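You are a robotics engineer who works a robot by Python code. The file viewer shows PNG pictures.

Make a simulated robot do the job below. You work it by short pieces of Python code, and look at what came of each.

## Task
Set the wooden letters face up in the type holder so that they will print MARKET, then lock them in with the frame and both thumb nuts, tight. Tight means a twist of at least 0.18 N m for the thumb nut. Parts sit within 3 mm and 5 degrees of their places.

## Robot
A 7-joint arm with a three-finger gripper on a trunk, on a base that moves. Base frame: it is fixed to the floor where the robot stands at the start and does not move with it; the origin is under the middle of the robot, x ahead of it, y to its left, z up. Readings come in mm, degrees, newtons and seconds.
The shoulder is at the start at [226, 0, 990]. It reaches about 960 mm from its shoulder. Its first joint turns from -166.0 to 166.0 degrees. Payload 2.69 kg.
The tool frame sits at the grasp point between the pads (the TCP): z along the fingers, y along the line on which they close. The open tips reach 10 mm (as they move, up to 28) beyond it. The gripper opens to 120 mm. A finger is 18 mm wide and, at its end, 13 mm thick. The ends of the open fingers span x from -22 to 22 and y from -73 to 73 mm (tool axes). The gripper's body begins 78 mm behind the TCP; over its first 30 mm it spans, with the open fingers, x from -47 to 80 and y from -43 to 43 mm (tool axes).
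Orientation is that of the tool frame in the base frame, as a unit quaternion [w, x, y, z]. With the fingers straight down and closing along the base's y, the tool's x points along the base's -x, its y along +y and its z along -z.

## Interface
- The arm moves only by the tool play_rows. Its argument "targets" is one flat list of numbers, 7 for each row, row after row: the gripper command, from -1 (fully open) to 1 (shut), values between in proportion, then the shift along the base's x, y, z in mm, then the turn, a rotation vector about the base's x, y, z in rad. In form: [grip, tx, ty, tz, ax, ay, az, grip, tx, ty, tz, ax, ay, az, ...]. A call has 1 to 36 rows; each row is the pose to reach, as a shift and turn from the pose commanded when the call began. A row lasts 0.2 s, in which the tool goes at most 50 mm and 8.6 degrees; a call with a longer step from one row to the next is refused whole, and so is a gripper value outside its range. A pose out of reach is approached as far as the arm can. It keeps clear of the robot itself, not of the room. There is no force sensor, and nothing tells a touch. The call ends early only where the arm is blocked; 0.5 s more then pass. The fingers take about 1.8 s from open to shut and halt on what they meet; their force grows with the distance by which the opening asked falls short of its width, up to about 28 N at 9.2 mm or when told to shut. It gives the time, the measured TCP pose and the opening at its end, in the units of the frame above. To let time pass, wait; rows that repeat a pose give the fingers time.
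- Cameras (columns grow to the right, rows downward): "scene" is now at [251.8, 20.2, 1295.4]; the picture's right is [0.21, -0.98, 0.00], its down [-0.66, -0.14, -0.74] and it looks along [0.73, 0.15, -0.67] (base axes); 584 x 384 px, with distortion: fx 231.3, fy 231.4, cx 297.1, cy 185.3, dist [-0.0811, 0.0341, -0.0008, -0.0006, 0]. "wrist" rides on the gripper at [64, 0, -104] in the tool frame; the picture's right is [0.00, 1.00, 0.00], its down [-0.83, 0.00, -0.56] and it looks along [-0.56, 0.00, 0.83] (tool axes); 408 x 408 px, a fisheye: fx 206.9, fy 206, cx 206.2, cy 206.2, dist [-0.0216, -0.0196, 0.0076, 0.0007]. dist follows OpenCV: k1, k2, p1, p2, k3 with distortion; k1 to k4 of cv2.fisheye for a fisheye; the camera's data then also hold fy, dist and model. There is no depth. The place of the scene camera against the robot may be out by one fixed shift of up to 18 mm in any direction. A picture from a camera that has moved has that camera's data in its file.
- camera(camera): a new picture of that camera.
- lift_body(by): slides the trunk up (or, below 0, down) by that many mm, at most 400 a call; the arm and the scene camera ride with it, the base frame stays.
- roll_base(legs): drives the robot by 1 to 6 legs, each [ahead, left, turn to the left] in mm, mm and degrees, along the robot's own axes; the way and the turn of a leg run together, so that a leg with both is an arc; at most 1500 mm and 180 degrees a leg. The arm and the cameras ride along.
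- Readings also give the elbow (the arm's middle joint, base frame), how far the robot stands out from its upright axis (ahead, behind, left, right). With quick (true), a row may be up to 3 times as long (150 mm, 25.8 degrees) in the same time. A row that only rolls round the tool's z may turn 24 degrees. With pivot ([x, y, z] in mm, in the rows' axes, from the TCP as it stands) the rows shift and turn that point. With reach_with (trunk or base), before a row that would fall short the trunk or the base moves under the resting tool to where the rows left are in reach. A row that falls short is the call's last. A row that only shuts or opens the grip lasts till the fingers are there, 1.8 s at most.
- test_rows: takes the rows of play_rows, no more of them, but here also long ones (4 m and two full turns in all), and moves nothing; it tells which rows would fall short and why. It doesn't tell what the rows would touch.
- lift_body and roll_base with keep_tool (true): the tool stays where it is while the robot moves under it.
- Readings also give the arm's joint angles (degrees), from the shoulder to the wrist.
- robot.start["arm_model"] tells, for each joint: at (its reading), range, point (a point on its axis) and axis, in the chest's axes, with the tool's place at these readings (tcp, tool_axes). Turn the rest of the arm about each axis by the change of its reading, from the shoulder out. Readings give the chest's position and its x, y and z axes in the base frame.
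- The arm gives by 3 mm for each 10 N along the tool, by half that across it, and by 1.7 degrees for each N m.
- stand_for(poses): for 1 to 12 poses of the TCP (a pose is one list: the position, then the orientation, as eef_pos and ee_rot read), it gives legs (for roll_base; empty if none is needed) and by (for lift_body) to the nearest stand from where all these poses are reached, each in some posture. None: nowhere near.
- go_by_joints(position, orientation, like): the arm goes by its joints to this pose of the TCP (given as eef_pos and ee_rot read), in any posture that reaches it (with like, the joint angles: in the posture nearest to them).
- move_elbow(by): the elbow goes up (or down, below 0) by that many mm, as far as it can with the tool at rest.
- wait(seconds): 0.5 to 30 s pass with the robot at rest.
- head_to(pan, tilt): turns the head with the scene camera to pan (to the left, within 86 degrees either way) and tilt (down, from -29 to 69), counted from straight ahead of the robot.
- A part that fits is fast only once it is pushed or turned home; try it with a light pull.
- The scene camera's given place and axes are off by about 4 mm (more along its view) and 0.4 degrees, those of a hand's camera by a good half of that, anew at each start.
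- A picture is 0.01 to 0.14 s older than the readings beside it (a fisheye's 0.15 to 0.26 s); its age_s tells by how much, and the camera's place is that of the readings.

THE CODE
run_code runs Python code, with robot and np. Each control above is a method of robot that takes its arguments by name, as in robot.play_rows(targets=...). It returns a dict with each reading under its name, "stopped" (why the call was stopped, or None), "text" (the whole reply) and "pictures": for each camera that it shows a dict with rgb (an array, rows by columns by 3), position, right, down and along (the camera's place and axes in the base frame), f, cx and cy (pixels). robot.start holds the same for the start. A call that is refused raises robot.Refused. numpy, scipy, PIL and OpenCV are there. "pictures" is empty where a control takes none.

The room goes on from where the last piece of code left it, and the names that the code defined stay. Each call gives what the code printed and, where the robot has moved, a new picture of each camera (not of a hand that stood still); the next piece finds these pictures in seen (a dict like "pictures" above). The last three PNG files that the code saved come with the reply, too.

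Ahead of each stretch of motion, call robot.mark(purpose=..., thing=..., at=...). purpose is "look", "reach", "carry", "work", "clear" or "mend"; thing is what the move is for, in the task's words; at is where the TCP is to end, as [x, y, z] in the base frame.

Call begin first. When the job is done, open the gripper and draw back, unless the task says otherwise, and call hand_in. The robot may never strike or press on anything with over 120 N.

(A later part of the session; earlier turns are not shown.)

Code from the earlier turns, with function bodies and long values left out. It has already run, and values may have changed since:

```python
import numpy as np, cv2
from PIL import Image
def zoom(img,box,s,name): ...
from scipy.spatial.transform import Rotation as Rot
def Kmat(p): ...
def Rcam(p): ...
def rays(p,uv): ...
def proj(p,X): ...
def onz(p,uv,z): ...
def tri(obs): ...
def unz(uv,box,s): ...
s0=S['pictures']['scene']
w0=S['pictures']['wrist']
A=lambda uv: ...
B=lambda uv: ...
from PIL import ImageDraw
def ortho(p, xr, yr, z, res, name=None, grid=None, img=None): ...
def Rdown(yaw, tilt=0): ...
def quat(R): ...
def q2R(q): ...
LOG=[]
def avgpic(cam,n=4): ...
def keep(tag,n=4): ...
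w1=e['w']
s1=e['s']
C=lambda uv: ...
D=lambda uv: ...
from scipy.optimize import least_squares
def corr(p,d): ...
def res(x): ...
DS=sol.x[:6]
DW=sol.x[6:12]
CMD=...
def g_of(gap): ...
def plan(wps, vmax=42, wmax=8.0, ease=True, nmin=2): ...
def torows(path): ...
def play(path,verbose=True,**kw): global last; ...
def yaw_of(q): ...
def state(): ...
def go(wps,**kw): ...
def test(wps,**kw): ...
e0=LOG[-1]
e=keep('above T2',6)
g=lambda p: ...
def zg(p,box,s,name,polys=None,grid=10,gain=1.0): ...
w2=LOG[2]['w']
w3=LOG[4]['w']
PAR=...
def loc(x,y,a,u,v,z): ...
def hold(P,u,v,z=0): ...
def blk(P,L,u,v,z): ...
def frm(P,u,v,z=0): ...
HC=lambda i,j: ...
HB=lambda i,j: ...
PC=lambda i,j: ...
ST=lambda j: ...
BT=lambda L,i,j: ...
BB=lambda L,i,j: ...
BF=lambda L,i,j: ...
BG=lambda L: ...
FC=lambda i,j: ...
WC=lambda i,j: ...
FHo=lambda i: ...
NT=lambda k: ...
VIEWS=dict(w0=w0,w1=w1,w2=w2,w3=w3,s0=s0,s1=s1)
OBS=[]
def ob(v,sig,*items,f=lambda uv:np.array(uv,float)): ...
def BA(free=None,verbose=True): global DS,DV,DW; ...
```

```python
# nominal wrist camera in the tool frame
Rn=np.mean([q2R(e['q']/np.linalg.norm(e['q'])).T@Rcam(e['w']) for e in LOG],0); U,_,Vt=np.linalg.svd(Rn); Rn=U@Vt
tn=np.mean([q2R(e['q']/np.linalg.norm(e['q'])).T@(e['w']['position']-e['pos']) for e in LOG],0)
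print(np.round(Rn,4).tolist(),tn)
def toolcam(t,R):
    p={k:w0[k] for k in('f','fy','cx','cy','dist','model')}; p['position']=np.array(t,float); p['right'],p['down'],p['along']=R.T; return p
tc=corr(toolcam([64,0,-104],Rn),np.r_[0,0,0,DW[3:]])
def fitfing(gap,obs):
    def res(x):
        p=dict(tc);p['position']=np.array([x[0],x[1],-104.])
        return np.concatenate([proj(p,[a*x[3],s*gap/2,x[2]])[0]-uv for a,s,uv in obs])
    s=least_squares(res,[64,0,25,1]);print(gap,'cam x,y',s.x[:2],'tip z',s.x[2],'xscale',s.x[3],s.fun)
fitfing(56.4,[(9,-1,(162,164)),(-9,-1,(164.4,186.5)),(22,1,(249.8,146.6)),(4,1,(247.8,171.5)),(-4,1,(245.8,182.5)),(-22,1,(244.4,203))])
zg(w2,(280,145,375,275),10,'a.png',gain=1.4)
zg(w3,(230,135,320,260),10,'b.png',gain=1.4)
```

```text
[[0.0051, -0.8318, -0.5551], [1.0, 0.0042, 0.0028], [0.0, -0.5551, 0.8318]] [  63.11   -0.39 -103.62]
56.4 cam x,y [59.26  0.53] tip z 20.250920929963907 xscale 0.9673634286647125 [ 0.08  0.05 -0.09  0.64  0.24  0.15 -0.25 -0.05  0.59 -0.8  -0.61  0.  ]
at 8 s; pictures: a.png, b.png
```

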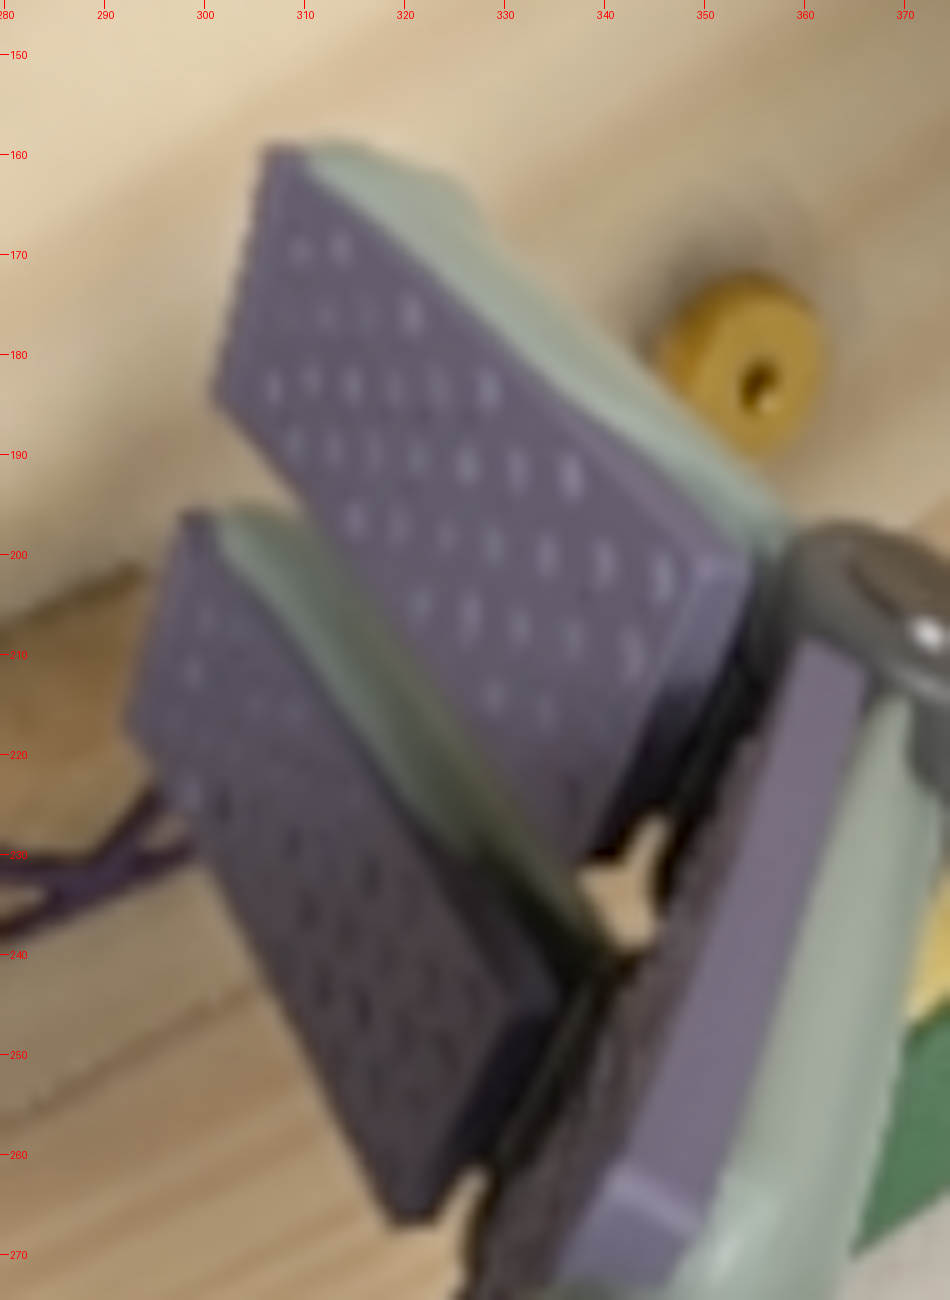

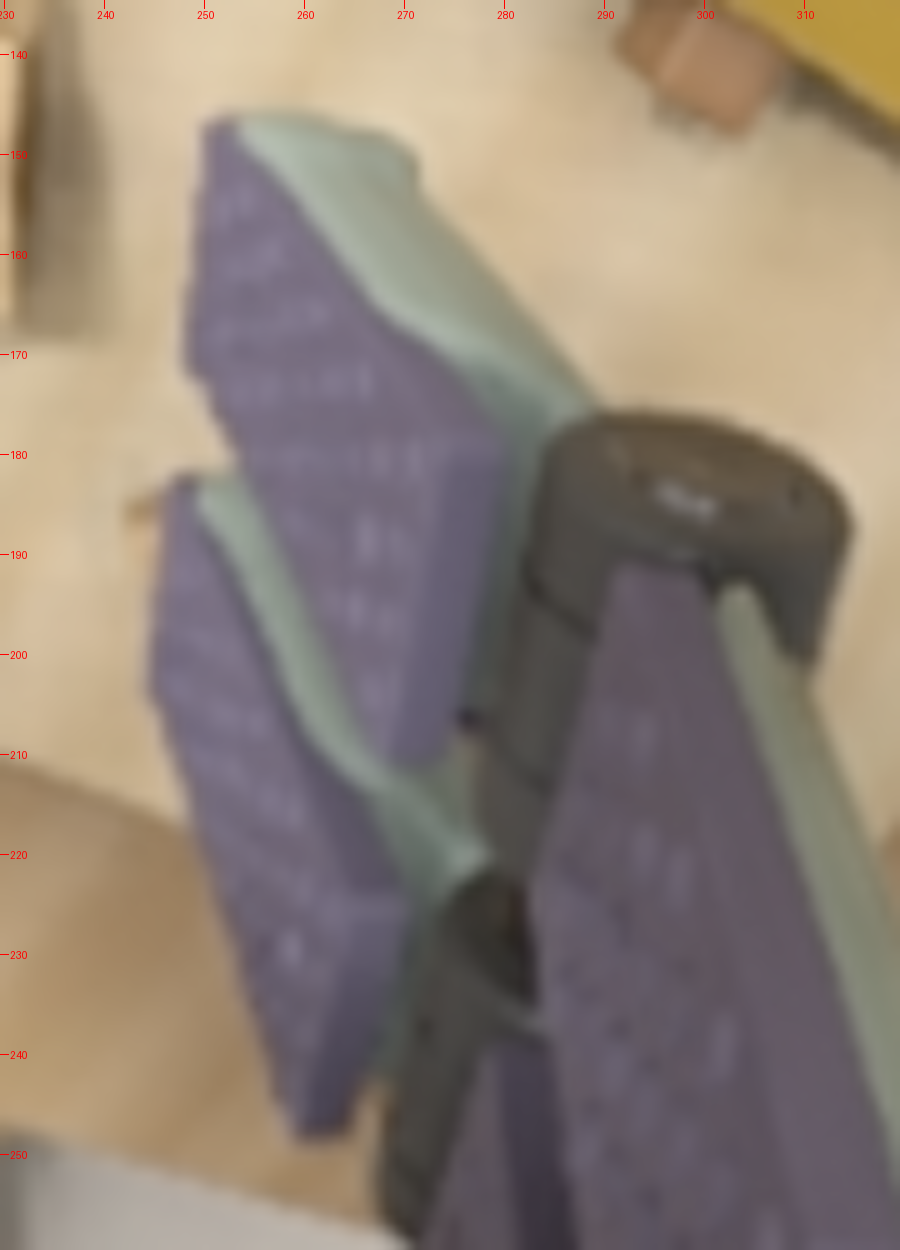

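```python
FING=[(56.4,[(9,-1,(162,164)),(-9,-1,(164.4,186.5)),(22,1,(250,146.4)),(4,1,(247.8,171.5)),(-4,1,(245.8,182.3)),(-22,1,(244.2,203.5))]),
(120.1,[(9,-1,(108.7,177)),(-9,-1,(114,201)),(22,1,(306.3,159.2)),(4,1,(300.5,184)),(-4,1,(297.8,195.7)),(-22,1,(291.8,217))])]
def fitfing2(show=True):
    def res(x):
        p=corr(toolcam([x[0],x[1],-104],Rn),np.r_[0,0,0,x[2:5]]); out=[(x[2:5]-DW[3:])/.2*.3]
        for k,(gap,obs) in enumerate(FING):
            for a,s,uv in obs:
                c=0 if abs(a)==9 else np.sign(a)*x[6]; h=x[7]*(np.sign(a) if abs(a)!=4 else -np.sign(a))
                out.append(proj(p,[c+h,s*(gap+x[5])/2,x[8+k]])[0]-uv)
        out.append([(x[6]-13)/.5*.3,(x[7]-9)/.5*.3])
        return np.concatenate(out)
    s=least_squares(res,[64,0,0,0,0,0,13,9]+[25]*len(FING))
    sd=.3*np.sqrt(np.diag(np.linalg.inv(s.jac.T@s.jac)))
    print(s.x,'\n',sd,'\n',s.fun); return s.x
FX=fitfing2()
```

```text
[59.19  0.41 -0.2   0.01 -0.11 -0.07 12.86  8.66 20.18  3.07] 
 [0.42 0.47 0.19 0.18 0.07 0.42 0.1  0.07 0.77 0.52] 
 [ 0.05 -0.01  0.26  0.19  0.3   0.06  0.78  0.07 -0.08 -0.14 -0.56  0.64 -0.22 -0.29 -0.25 -0.29  0.01  0.04 -0.56 -0.13 -0.07  0.03  0.44 -0.14
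  0.09 -0.07  0.13 -0.08 -0.2 ]
at 8 s; pictures: none, as the robot has not moved
```

```python
def corr(p,d):
    q=dict(p); R=Rcam(p); R2=R@Rot.from_rotvec(np.radians(d[3:6])).as_matrix()
    q['position']=p['position']+R@d[:3]; q['right'],q['down'],q['along']=R2.T
    if len(d)>6: q['f']=p['f']*(1+d[6]/100); q['fy']=p['fy']*(1+d[6]/100)
    return q
def BA(dw0=np.zeros(7),dws=np.array([2,2,2,.25,.25,.25,1e-3]),verbose=True):
    global DS,DW,DV
    keys=list(PAR); vs=list(VIEWS); x0=np.array([PAR[k] for k in keys],float); n=len(keys)
    def unpack(x):
        P=dict(zip(keys,x[:n])); ds=x[n:n+6];dw=x[n+6:n+13];dv=dict(zip(vs,x[n+13:].reshape(-1,6)))
        cams={v:corr(VIEWS[v],ds+dv[v] if v[0]=='s' else dw+np.r_[dv[v],0]) for v in vs}
        return P,ds,dw,dv,cams
    byv={v:[q for q in OBS if q[0]==v] for v in vs}
    def res(x):
        P,ds,dw,dv,cams=unpack(x)
        out=[(x[:n]-x0)/30,ds[:3]/12,ds[3:]/.4,(dw-dw0)/dws]
        for v in vs: out+=[dv[v][:3]/.9,dv[v][3:]/.12]
        for v in vs:
            o=byv[v]
            if o: out.append(((proj(cams[v],[q[1](P) for q in o])-[q[2] for q in o])/np.array([q[3] for q in o])[:,None]).ravel())
        return np.concatenate(out)
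    sol=least_squares(res,np.r_[x0,np.zeros(6),dw0,np.zeros(6*len(vs))],loss='soft_l1',f_scale=1.5,x_scale='jac',max_nfev=40)
    P,DS,DW,DV,cams=unpack(sol.x); PAR.update(P)
    sd=np.sqrt(np.diag(np.linalg.inv(sol.jac.T@sol.jac)))
    if verbose:
        print('cost',sol.cost,' '.join('%s=%.1f(%.1f)'%(k,P[k],s) for k,s in zip(keys,sd)))
        print('DS',DS,'DW',DW,sd[n+6:n+13]); print({v:np.round(dv,2).tolist() for v,dv in DV.items()})
        for i,q in enumerate(OBS):
            r=proj(cams[q[0]],q[1](P))[0]-q[2]
            if np.abs(r).max()>2.5*q[3]: print('  out',i,q[0],q[2],r)
    return cams
cams=BA(dws=np.array([3,3,10,.25,.25,.25,5]))
cams=BA(dw0=np.array([.8,.6,7.6,0,0,0,0]),dws=np.array([.7,.7,1,.25,.25,.25,1e-3]))
```

```text
cost 67.2441860623418 zt=813.3(6.0) hx=766.1(2.8) hy=44.7(2.1) hyaw=4.6(0.2) HL=268.1(1.7) HW=78.8(0.6) HH=16.7(0.9) PL=145.3(1.0) PW=45.4(0.4) SS=111.8(0.7) SH=15.2(0.9) BL=33.0(0.4) BW=23.3(0.3) BH=28.3(0.4) FL=43.3(0.5) FH=5.4(1.1) GH=1.7(1.0) fx=849.9(3.0) fy=-157.9(2.5) fyaw=4.8(0.2) fz=828.6(5.9) fL=253.4(1.6) fW=56.7(0.6) wL=148.3(1.0) wW=36.1(0.5) Tx=847.8(3.0) Ty=-236.2(2.7) Ta=-150.3(0.4) Ex=876.4(3.4) Ey=19.5(2.5) Ea=1.6(0.6) Mx=944.1(3.8) My=-45.9(2.8) Ma=49.4(1.2) Kx=913.2(4.0) Ky=100.1(2.8) Ka=87.0(30.0) Rx=921.8(4.1) Ry=-250.1(3.4) Ra=42.0(30.0) Ax=757.3(3.2) Ay=335.3(2.6) Aa=-50.6(1.2) Bx=841.9(3.7) By=352.8(2.9) Ba=160.0(30.0) Fx=928.6(4.1) Fy=288.9(3.0) Fa=25.0(30.0) n1x=929.4(4.2) n1y=350.1(3.1) n2x=919.8(3.9) n2y=209.9(2.8) nH=9.4(1.5)
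DS [12.61  5.77  3.78 -0.19 -0.37 -0.06] DW [-1.25  1.52  4.89 -0.15  0.08 -0.22 -0.75] [2.35 2.79 5.56 0.14 0.16 0.18 0.37]
{'w0': [0.35, 0.39, 0.25, -0.03, 0.1, -0.03], 'w1': [-0.61, 0.15, -0.83, 0.04, -0.05, 0.04], 'w2': [0.86, -0.02, -0.27, -0.04, 0.02, -0.11], 'w3': [-0.69, -0.38, 0.93, -0.01, -0.04, 0.05], 's0': [-0.0, 0.0, 0.0, -0.0, 0.0, -0.0], 's1': [0.06, 0.03, 0.02, -0.02, -0.03, -0.0]}
  out 8 w2 [273.5  76.3] [-0.14 -1.15]
  out 10 w2 [194.5 217.3] [-0.15  1.05]
  out 19 w2 [176.1 297.1] [0.45 2.17]
cost 69.56146245802236 zt=808.7(1.6) hx=768.5(1.1) hy=44.9(1.0) hyaw=4.6(0.2) HL=268.5(1.1) HW=78.9(0.4) HH=16.7(0.9) PL=145.7(0.7) PW=45.5(0.4) SS=112.1(0.5) SH=15.2(0.8) BL=33.1(0.3) BW=23.4(0.3) BH=28.2(0.4) FL=43.3(0.4) FH=5.5(1.1) GH=1.6(1.0) fx=852.6(1.3) fy=-158.5(1.3) fyaw=4.7(0.2) fz=823.5(1.5) fL=254.1(1.1) fW=56.8(0.5) wL=148.8(0.8) wW=36.1(0.4) Tx=850.4(1.3) Ty=-236.8(1.4) Ta=-150.4(0.4) Ex=879.1(1.5) Ey=19.5(1.2) Ea=1.5(0.6) Mx=946.6(1.9) My=-46.1(1.5) Ma=49.4(1.2) Kx=915.9(2.4) Ky=100.2(1.6) Ka=87.0(30.0) Rx=924.3(2.8) Ry=-250.9(2.3) Ra=42.0(30.0) Ax=759.8(1.4) Ay=335.9(1.3) Aa=-50.6(1.2) Bx=844.7(1.9) By=353.2(1.5) Ba=160.0(30.0) Fx=931.5(2.3) Fy=289.0(1.6) Fa=25.0(30.0) n1x=932.4(2.4) n1y=350.2(1.7) n2x=922.6(2.0) n2y=209.8(1.4) nH=9.1(1.5)
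DS [11.65  7.07  8.06 -0.23 -0.25 -0.04] DW [ 0.71  0.58  7.48 -0.22 -0.07 -0.19 -0.  ] [0.69 0.69 0.99 0.14 0.13 0.14 0.  ]
{'w0': [0.19, 0.38, 0.07, -0.05, 0.06, -0.03], 'w1': [-0.66, 0.35, -1.19, 0.03, -0.16, 0.03], 'w2': [0.82, -0.2, -0.17, -0.04, 0.05, -0.12], 'w3': [-0.48, -0.59, 1.19, 0.0, -0.0, 0.06], 's0': [0.0, 0.0, 0.0, -0.0, 0.0, 0.0], 's1': [0.06, 0.04, 0.04, -0.02, -0.02, -0.0]}
  out 8 w2 [273.5  76.3] [-0.16 -1.06]
  out 10 w2 [194.5 217.3] [-0.15  1.06]
  out 19 w2 [176.1 297.1] [0.44 2.25]
at 8 s; pictures: none, as the robot has not moved
```

```python
TM=np.array([59.2,0.4,-97.0])            # camera in the tool frame (from the fingertips)
RM=Rcam(corr(toolcam(TM,Rn),np.r_[0,0,0,(FX[2:5]+DW[3:6])/2]))
def tcp_from_cam(c):
    Rt=Rcam(c)@RM.T; return c['position']-Rt@TM, np.degrees(np.arctan2(-Rt[0,1],Rt[1,1])), np.degrees(Rt[:2,2])
for v in('w0','w1','w2','w3'): print(v,tcp_from_cam(cams[v]))
tp,ty,_=tcp_from_cam(cams['w3'])
TIP=27.8
tgt=np.array([PAR['Tx'],PAR['Ty'],PAR['zt']+PAR['BH']-14+TIP])
d=tgt-tp; dy=PAR['Ta']+90-ty; print(d,dy)
p1=CMD['p']+d
go([(p1+[0,0,22],CMD['yaw']+dy,50),(p1,CMD['yaw']+dy,50)],vmax=[20,14])
e=keep('at T')
zg(e['w'],(140,115,290,240),8,'a.png')
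```

```text
w0 (array([ 528.58,  305.78, 1029.69]), np.float64(0.0004352475775432316), array([ 0.22, -0.13]))
w1 (array([ 722.93,  351.97, 1030.07]), np.float64(0.009920519683709024), array([ 0.09, -0.19]))
w2 (array([788.88,  71.5 , 912.22]), np.float64(-34.747076382356454), array([-0.23, -0.01]))
w3 (array([ 850.29, -243.39,  894.47]), np.float64(-61.3973002936105), array([ 0.2 , -0.28]))
[  0.07   6.61 -43.71] 1.0068808579748634
t 9.6 cmd [ 849.07 -234.39  851.29] -60.49 50.0 | meas [848.6, -235.1, 851.9] d [-0.47 -0.71  0.61] yaw -60.67 tilt [ 0.26 -0.02] gap 49.9 
   j [-17.8, 104.9, 88.3, 99.5, -104.8, -89.0, -21.2] elbow [764.7, 115.4, 1083.9] chest [320.7, 45.1, 990.5]
at 10 s; pictures: scene, wrist, a.png
```

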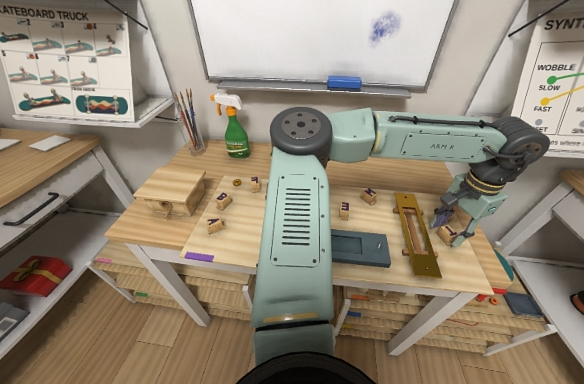

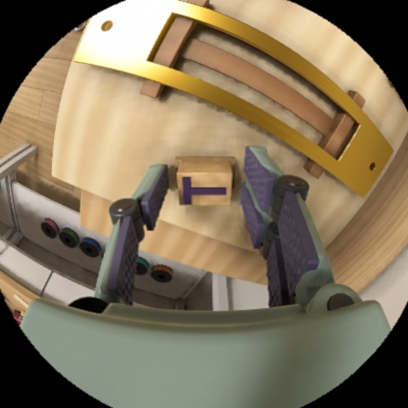

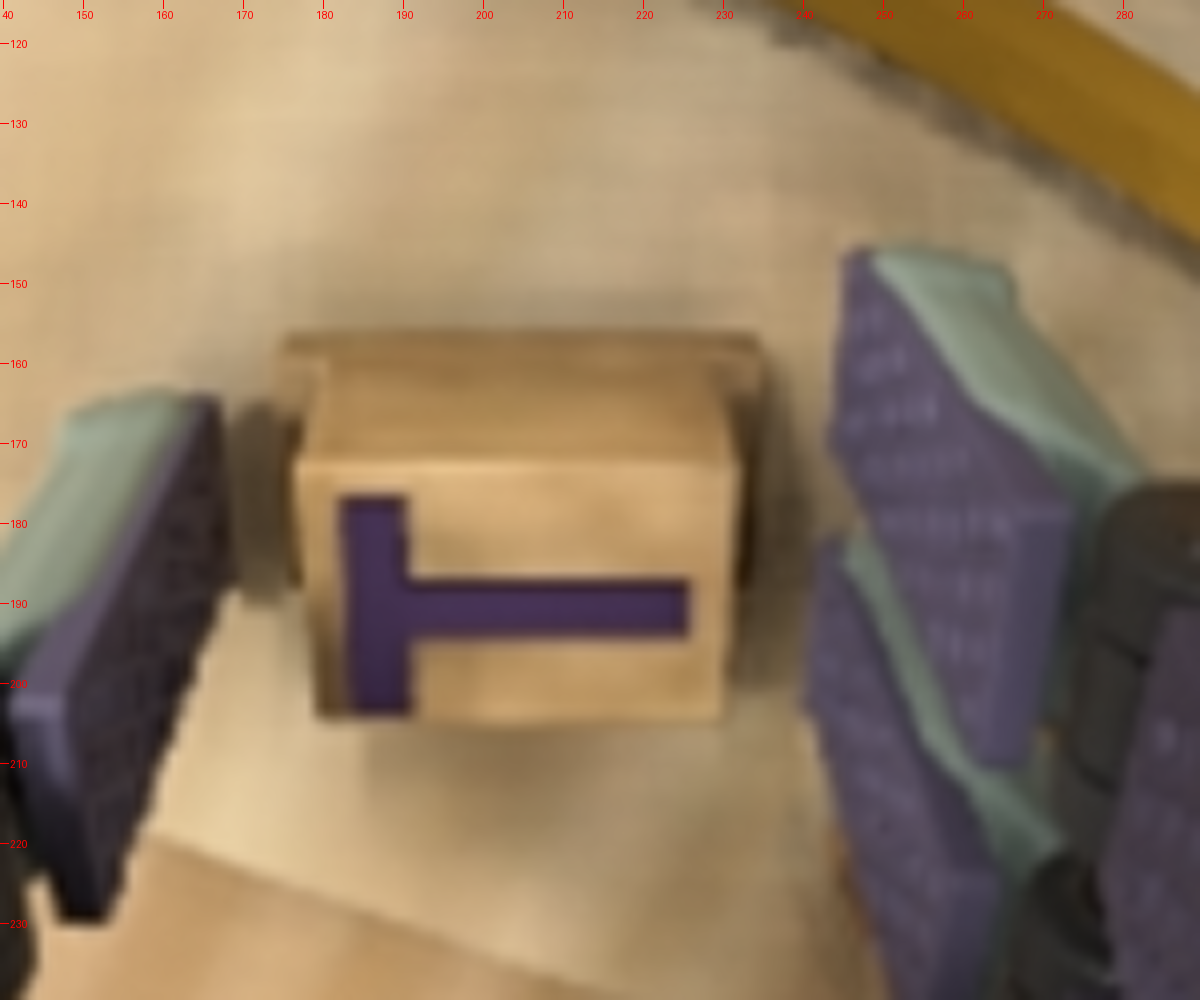

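```python
from scipy.ndimage import map_coordinates
def samp(img,uv):
    return np.stack([map_coordinates(img[...,c],[uv[...,1],uv[...,0]],order=3,mode='nearest',prefilter=False) for c in range(3)],-1)
from scipy.ndimage import spline_filter
def prep(p):
    if 'sp' not in p:
        f=p['f32'] if 'f32' in p else p['rgb'].astype(np.float32)
        p['sp']=np.stack([spline_filter(f[...,c].astype(float),3) for c in range(3)],-1)
    return p['sp']
def find_edges(img,cam,Pa,Pb,n,r=2.,t0=.08,t1=.92,pol=None,minG=4,test=None,inner=None):
    # returns t, measured uv, normal, strength ; normal points away from 'inner' (3d point) if given
    t=np.linspace(t0,t1,n); X=Pa+t[:,None]*(Pb-Pa); uv=proj(cam,X); tg=proj(cam,X+.01*(Pb-Pa)/np.linalg.norm(Pb-Pa))-uv
    tg/=np.linalg.norm(tg,axis=1)[:,None]; nr=np.c_[-tg[:,1],tg[:,0]]
    if inner is not None:
        sg=np.sign(np.sum((uv-proj(cam,X+inner))*nr,1)); nr*=sg[:,None]
    s=np.arange(-r-.5,r+.51,.1)
    prof=np.mean([samp(img,uv[:,None]+s[None,:,None]*nr[:,None]+k*tg[:,None]) for k in(-.7,0,.7)],0)
    gr=prof[:,10:]-prof[:,:-10]; sc=s[5:-5]
    G=np.linalg.norm(gr,axis=2)/1.73 if pol is None else gr@np.array(pol,float)/np.abs(pol).sum()
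    k=G.argmax(1); ok=(k>0)&(k<len(sc)-1)&(G.max(1)>minG)&(uv.min(1)>3)&(uv[:,0]<img.shape[1]-4)&(uv[:,1]<img.shape[0]-4)
    m=uv+sc[k][:,None]*nr
    if test is not None: ok&=test(samp(img,m-2.2*nr),samp(img,m+2.2*nr),m)
    return t[ok],m[ok],nr[ok],G.max(1)[ok]
def fit_edges(p,segfun,x0,prior,rs=(3,2,1.2),sig=.25,name=None,box=None,s=8,gain=1.0):
    # segfun(x)->(cam,[(Pa,Pb,kwargs)])
    img=prep(p); x=np.array(x0,float); xp=x.copy()
    for r in rs:
        cam,segs=segfun(x); M=[find_edges(img,cam,a,b,r=r,**kw) for a,b,kw in segs]
        def res(x):
            cam,sg=segfun(x); out=[(x-xp)/prior]
            for (a,b,_),(t,m,nr,G) in zip(sg,M):
                if len(t): out.append(np.sum((proj(cam,a+t[:,None]*(b-a))-m)*nr,1)/sig)
            return np.concatenate(out)
        sol=least_squares(res,x,loss='soft_l1',x_scale='jac'); x=sol.x
    sd=np.sqrt(np.diag(np.linalg.inv(sol.jac.T@sol.jac)))
    rr=sol.fun[len(x):]*sig; i=0; per=[]
    for t,*_ in M: per.append((len(t),round(float(np.median(rr[i:i+len(t)])),2) if len(t) else None)); i+=len(t)
    if name:
        cam,segs=segfun(x); pl=[(proj(cam,a+np.linspace(0,1,30)[:,None]*(b-a)),(0,255,255)) for a,b,_ in segs]
        pl+=[([m],(255,0,0)) for _,ms,_,_ in M for m in ms]
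        if box is None:
            al=np.vstack([q for q,_ in pl]); lo=np.maximum(al.min(0)-12,0).astype(int); hi=np.minimum(al.max(0)+12,407).astype(int); box=(*lo,*hi); s=int(min(14,1100/max(hi-lo)))
        zg(p,box,s,name,pl,gain=gain)
    return x,sd,dict(rms=round(float(np.sqrt(np.mean(rr**2))),2),per=per)
TC=toolcam(TM,RM)     # hand camera in the tool frame
def blk_in_tool(x,dims):
    # x: centre of the top face (3), rotation vector in deg (3); block axes: a along tool y, b along tool x, h up = -tool z
    R=Rot.from_rotvec(np.radians(x[3:6])).as_matrix()
    return lambda a,b,dz: x[:3]+R@np.array([b,a,dz])
def blk_segs(F,BL,BW,BH,FL,FH,full=True):
    a,b=BL/2,BW/2
    sg=[(F(-a,b,0),F(a,b,0),dict(n=20,pol=(-1,-1,-1),inner=F(0,0,0)-F(0,b,0))),
        (F(-a,-b,0),F(a,-b,0),dict(n=20,t0=.3,t1=.9)),
        (F(a,-b,0),F(a,b,0),dict(n=14)),(F(-a,-b,0),F(-a,b,0),dict(n=14)),
        (F(-FL/2,b,BH),F(FL/2,b,BH),dict(n=24,pol=(1,1,1),inner=F(0,b,BH-5)-F(0,b,BH)))]
    return sg
w4=e['w']
def sf(x):
    F=blk_in_tool(np.r_[x[:3],0,0,x[3]],None); return TC,blk_segs(F,PAR['BL'],x[4],x[5],PAR['FL'],PAR['FH'])
print(fit_edges(w4,sf,[0,-1,14,0,23.4,28.2],np.array([5,5,5,3,2,2.]),name='a.png'))
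```

```text
(array([-1.8 , -0.62, 14.72, -0.78, 25.76, 32.52]), array([0.16, 0.04, 0.28, 0.19, 0.1 , 0.25]), {'rms': 0.24, 'per': [(11, -0.02), (20, 0.06), (14, -0.01), (14, -0.0), (16, 0.0)]})
at 10 s; pictures: a.png
```

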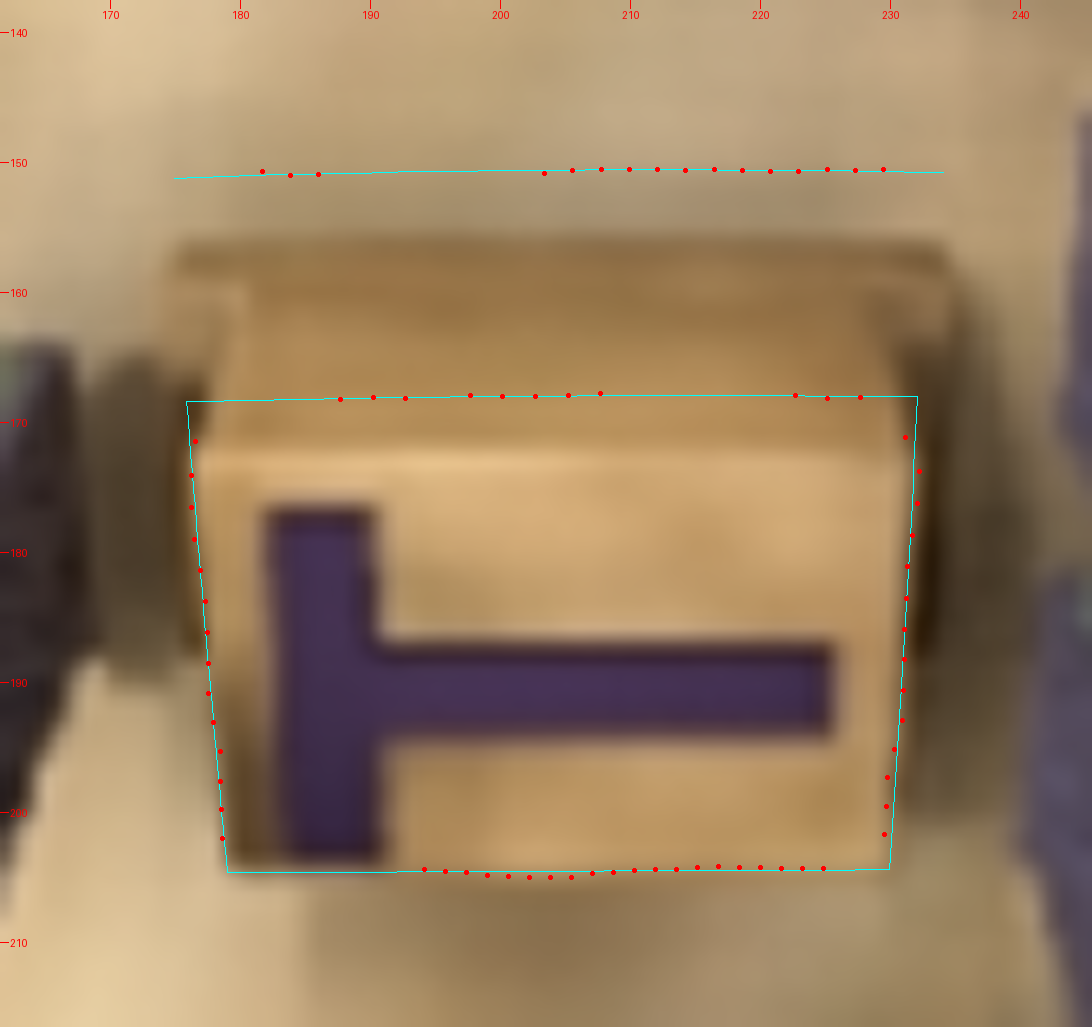

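```python
print(fit_edges(w4,sf,[-3,-.6,14.7,-.5,23.4,28.2],np.array([5,5,5,3,2,2.]),name='a.png'))
VIEWS['w4']=w4
ob('w4',.3,(BT('T',1,-1),(176.5,172.1)),(BT('T',-1,-1),(232,172.1)),(BT('T',-1,1),(230,204.4)),(BT('T',1,1),(179,204.6)),(BB('T',1,-1),(174.8,156.3)),(BB('T',-1,-1),(234.6,156.2)),(BF('T',1,-1),(174.2,159.3)))
zg(w4,(65,0,405,205),4,'b.png')
for e_ in LOG: print(e_['tag'],tcp_from_cam(corr(e_['w'],DW))[:2],e_['pos'])
```

```text
(array([-3.09, -0.6 , 14.65, -0.37, 23.  , 29.41]), array([0.16, 0.04, 0.27, 0.15, 0.09, 0.17]), {'rms': 0.2, 'per': [(20, 0.0), (20, 0.05), (14, 0.01), (14, -0.01), (24, -0.0)]})
start (array([ 528.15,  305.47, 1029.49]), np.float64(-0.05494681166468889)) [ 527.7  307.6 1029.2]
rolled (array([ 723.35,  352.94, 1028.92]), np.float64(0.12272353584811074)) [ 722.2  353.  1028. ]
over holder (array([788.52,  70.63, 912.16]), np.float64(-34.87388061924837)) [787.9  72.1 912. ]
above T (array([ 851.53, -245.33,  895.98]), np.float64(-61.4632355663736)) [ 849.8 -244.5  894.8]
above T2 (array([ 850.62, -243.  ,  895.79]), np.float64(-61.34527960017849)) [ 849.9 -244.3  894.7]
at T (array([ 849.72, -235.64,  853.9 ]), np.float64(-60.56272539565016)) [ 848.6 -235.1  851.9]
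at 10 s; pictures: a.png, b.png
```

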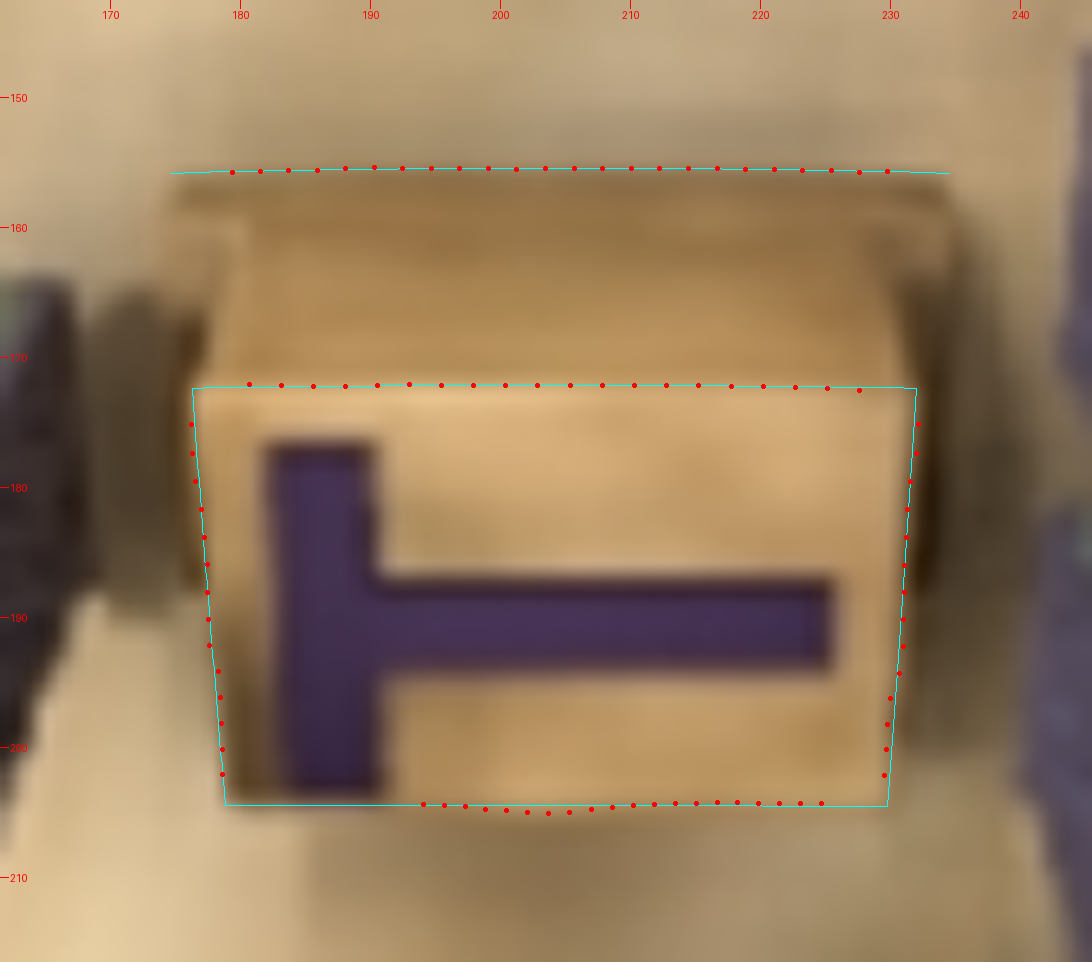

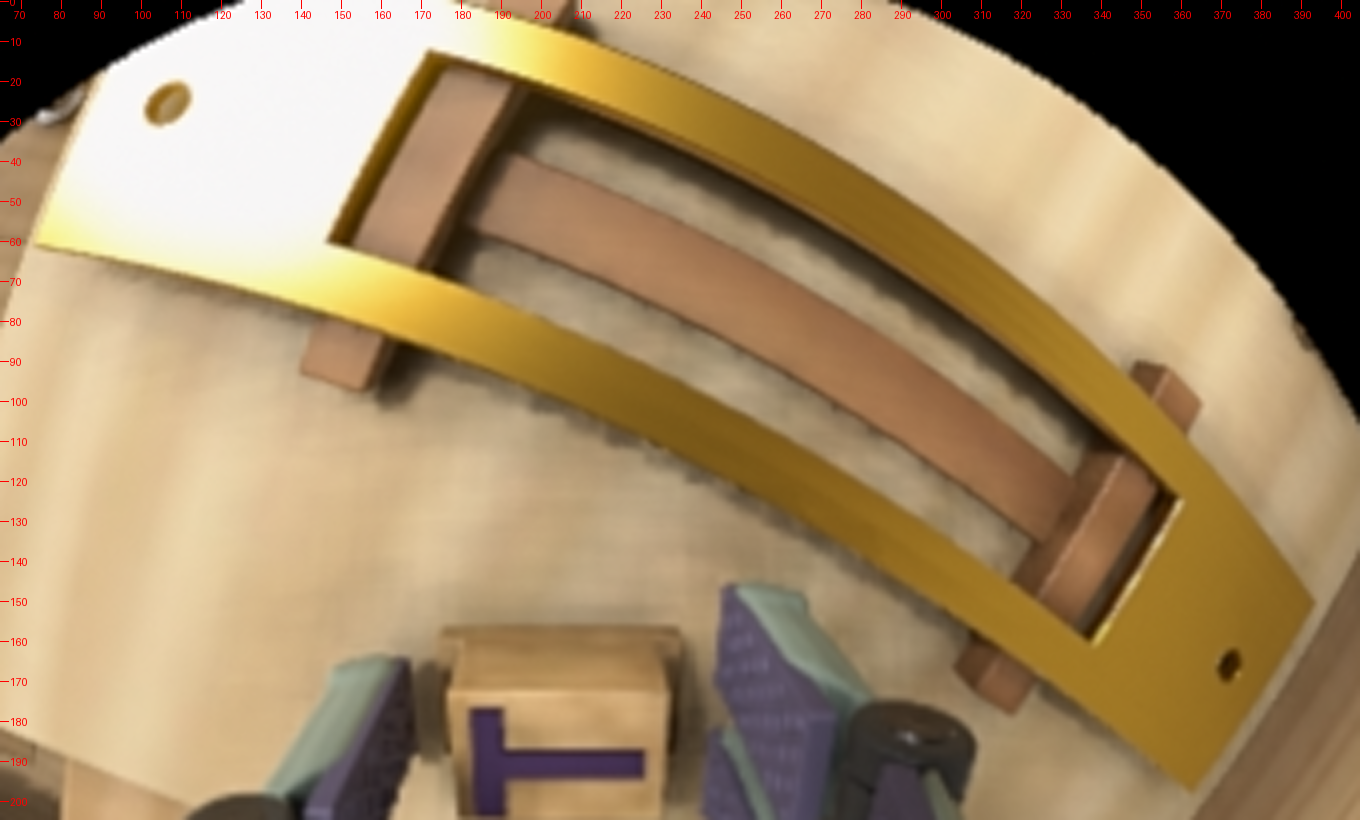

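```python
ob('w4',.4,(FC(-1,-1),(73.1,60.9)),(FC(1,-1),(363.1,198.1)),(FC(1,1),(393.4,150.1)),(WC(-1,1),(171.6,11.9)),(WC(-1,-1),(146.1,60.1)),(WC(1,1),(360.9,124.4)),(WC(1,-1),(338.1,161.6)),(FHo(-1),(106.6,25.4)),(FHo(1),(372.4,166.1)))
cams=BA(dw0=np.array([.8,.6,7.6,0,0,0,0]),dws=np.array([.7,.7,1,.25,.25,.25,1e-3]))
def tool2w(v): return Rdown(CMD['yaw'])@np.array(v,float)
p1=CMD['p']+tool2w([-2.8,-.6,0]); y1=CMD['yaw']+.3
play(np.array([[*p1,y1,44],[*p1,y1,36],[*p1,y1,28.5],[*p1,y1,28.5],[*p1,y1,28.5],[*p1,y1,28.5]]))
e=keep('T gripped')
zg(e['w'],(140,125,290,240),8,'a.png')
```

```text
cost 77.18892070971292 zt=808.4(1.5) hx=768.8(1.1) hy=44.4(1.0) hyaw=4.6(0.2) HL=269.0(1.0) HW=79.0(0.4) HH=16.8(0.9) PL=146.0(0.6) PW=45.6(0.4) SS=112.2(0.4) SH=15.4(0.9) BL=33.4(0.3) BW=23.5(0.2) BH=28.2(0.3) FL=43.4(0.3) FH=5.7(0.6) GH=1.7(0.9) fx=852.9(1.1) fy=-159.5(1.1) fyaw=4.7(0.2) fz=823.6(1.3) fL=254.9(1.0) fW=57.1(0.4) wL=149.0(0.6) wW=36.2(0.3) Tx=850.7(1.1) Ty=-238.0(1.2) Ta=-150.2(0.3) Ex=879.7(1.4) Ey=18.8(1.1) Ea=1.5(0.6) Mx=947.6(1.7) My=-47.1(1.4) Ma=49.3(1.2) Kx=916.5(2.3) Ky=99.8(1.6) Ka=87.0(30.0) Rx=925.2(2.7) Ry=-252.3(2.2) Ra=42.0(30.0) Ax=760.1(1.4) Ay=335.9(1.2) Aa=-50.6(1.2) Bx=845.1(1.8) By=353.2(1.5) Ba=160.0(30.0) Fx=932.2(2.2) Fy=288.8(1.5) Fa=25.0(30.0) n1x=933.0(2.4) n1y=350.1(1.6) n2x=923.1(1.9) n2y=209.6(1.4) nH=9.3(1.5)
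DS [11.71  6.77  7.12 -0.23 -0.22 -0.05] DW [ 0.7   0.57  7.48 -0.25 -0.07 -0.17 -0.  ] [0.69 0.69 0.98 0.13 0.12 0.13 0.  ]
{'w0': [0.17, 0.31, 0.03, -0.04, 0.05, -0.03], 'w1': [-0.61, 0.42, -1.34, 0.03, -0.17, 0.02], 'w2': [0.66, 0.03, -0.09, -0.06, 0.05, -0.13], 'w3': [-0.77, 0.28, 1.34, -0.04, 0.02, 0.02], 's0': [-0.0, -0.0, 0.0, 0.0, 0.0, -0.0], 's1': [0.06, 0.04, 0.04, -0.02, -0.02, -0.0], 'w4': [0.3, -1.73, -0.04, 0.06, -0.02, 0.07]}
  out 8 w2 [273.5  76.3] [-0.19 -0.99]
  out 10 w2 [194.5 217.3] [-0.14  1.14]
  out 19 w2 [176.1 297.1] [0.51 2.28]
  out 22 w2 [ 53.4 205.9] [-1.34  0.26]
t 11.3 cmd [ 849.93 -237.12  851.29] -60.19 28.5 | meas [850.9, -236.5, 851.6] d [0.97 0.62 0.31] yaw -60.26 tilt [ 0.14 -0.21] gap 33.9 
   j [-17.2, 104.9, 88.4, 98.8, -104.8, -89.1, -21.5] elbow [763.8, 112.0, 1083.8] chest [320.7, 45.1, 990.5]
at 11 s; pictures: scene, wrist, a.png
```

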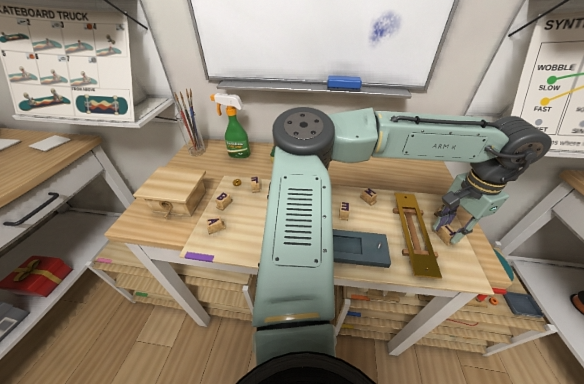

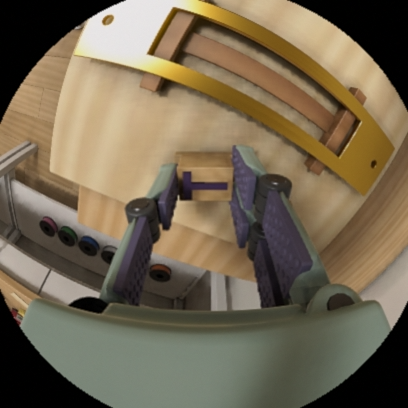

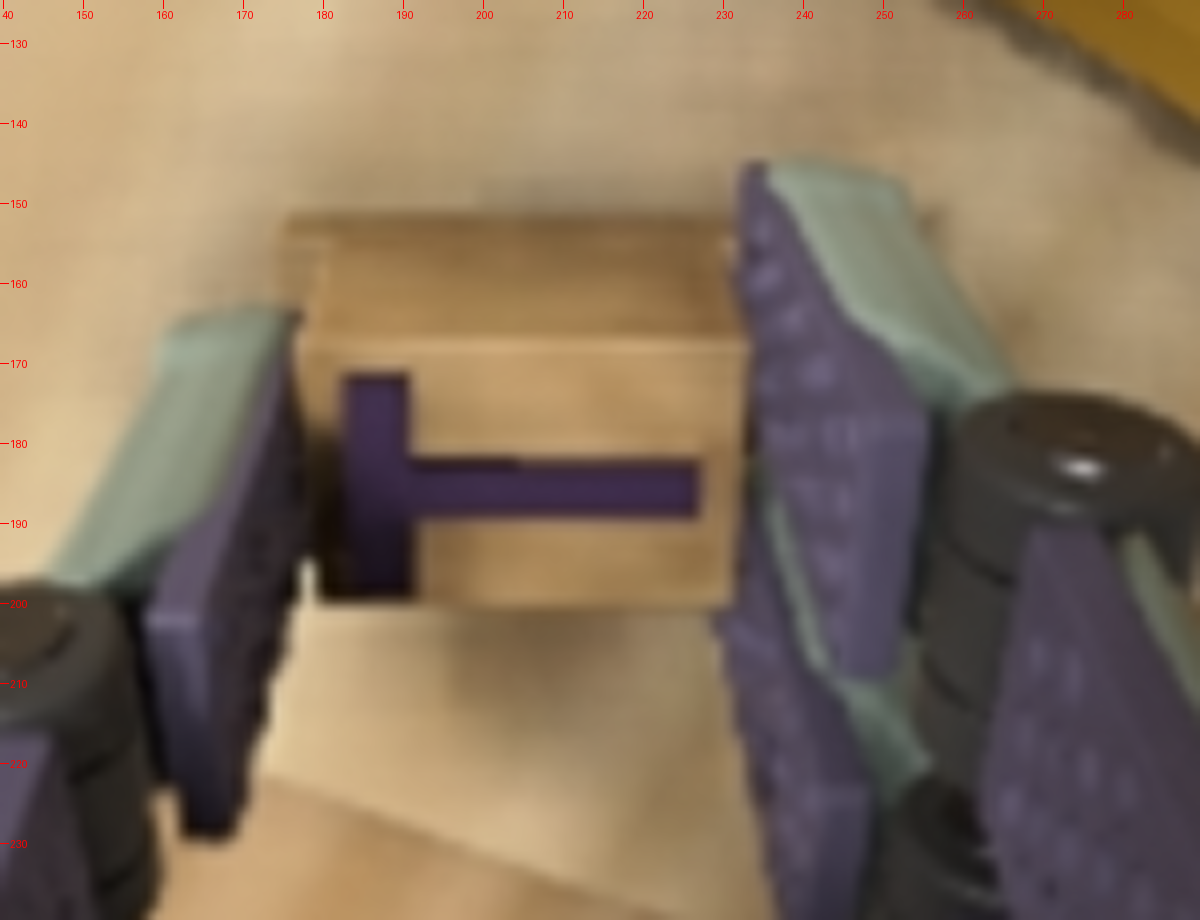

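```python
def slot(k,z,u=0,dv=0):
    v=(2.5-k)*24.0+dv
    p=hold(PAR,u,v); p[2]=z; return p
wp=[(CMD['p']+[-2,4,34],CMD['yaw']+4,28.5),((815,-90,908),10,28.5),(slot(0,900,dv=-12),88,28.5),(slot(0,884),94.6,28.5),(slot(0,878),94.6,28.5)]
test(wp,vmax=[20,40,40,14,6])
robot.mark(purpose='carry',thing='letter T',at=[float(a) for a in slot(0,863)])
go(wp,vmax=[20,40,40,14,6])
e=keep('T hover',6)
zg(e['w'],(70,0,340,270),5,'a.png',gain=1.4)
```

```text
24 rows
every row is in reach
t 16.6 cmd [764.02 104.23 878.  ] 94.6 28.5 | meas [762.6, 104.3, 877.7] d [-1.42  0.07 -0.3 ] yaw 94.94 tilt [-0.08  0.08] gap 33.9 
   j [-79.2, 109.6, 77.0, 130.0, -113.2, -87.0, -147.3] elbow [515.0, 369.8, 1116.6] chest [320.7, 45.1, 990.9]
at 17 s; pictures: scene, wrist, a.png
```

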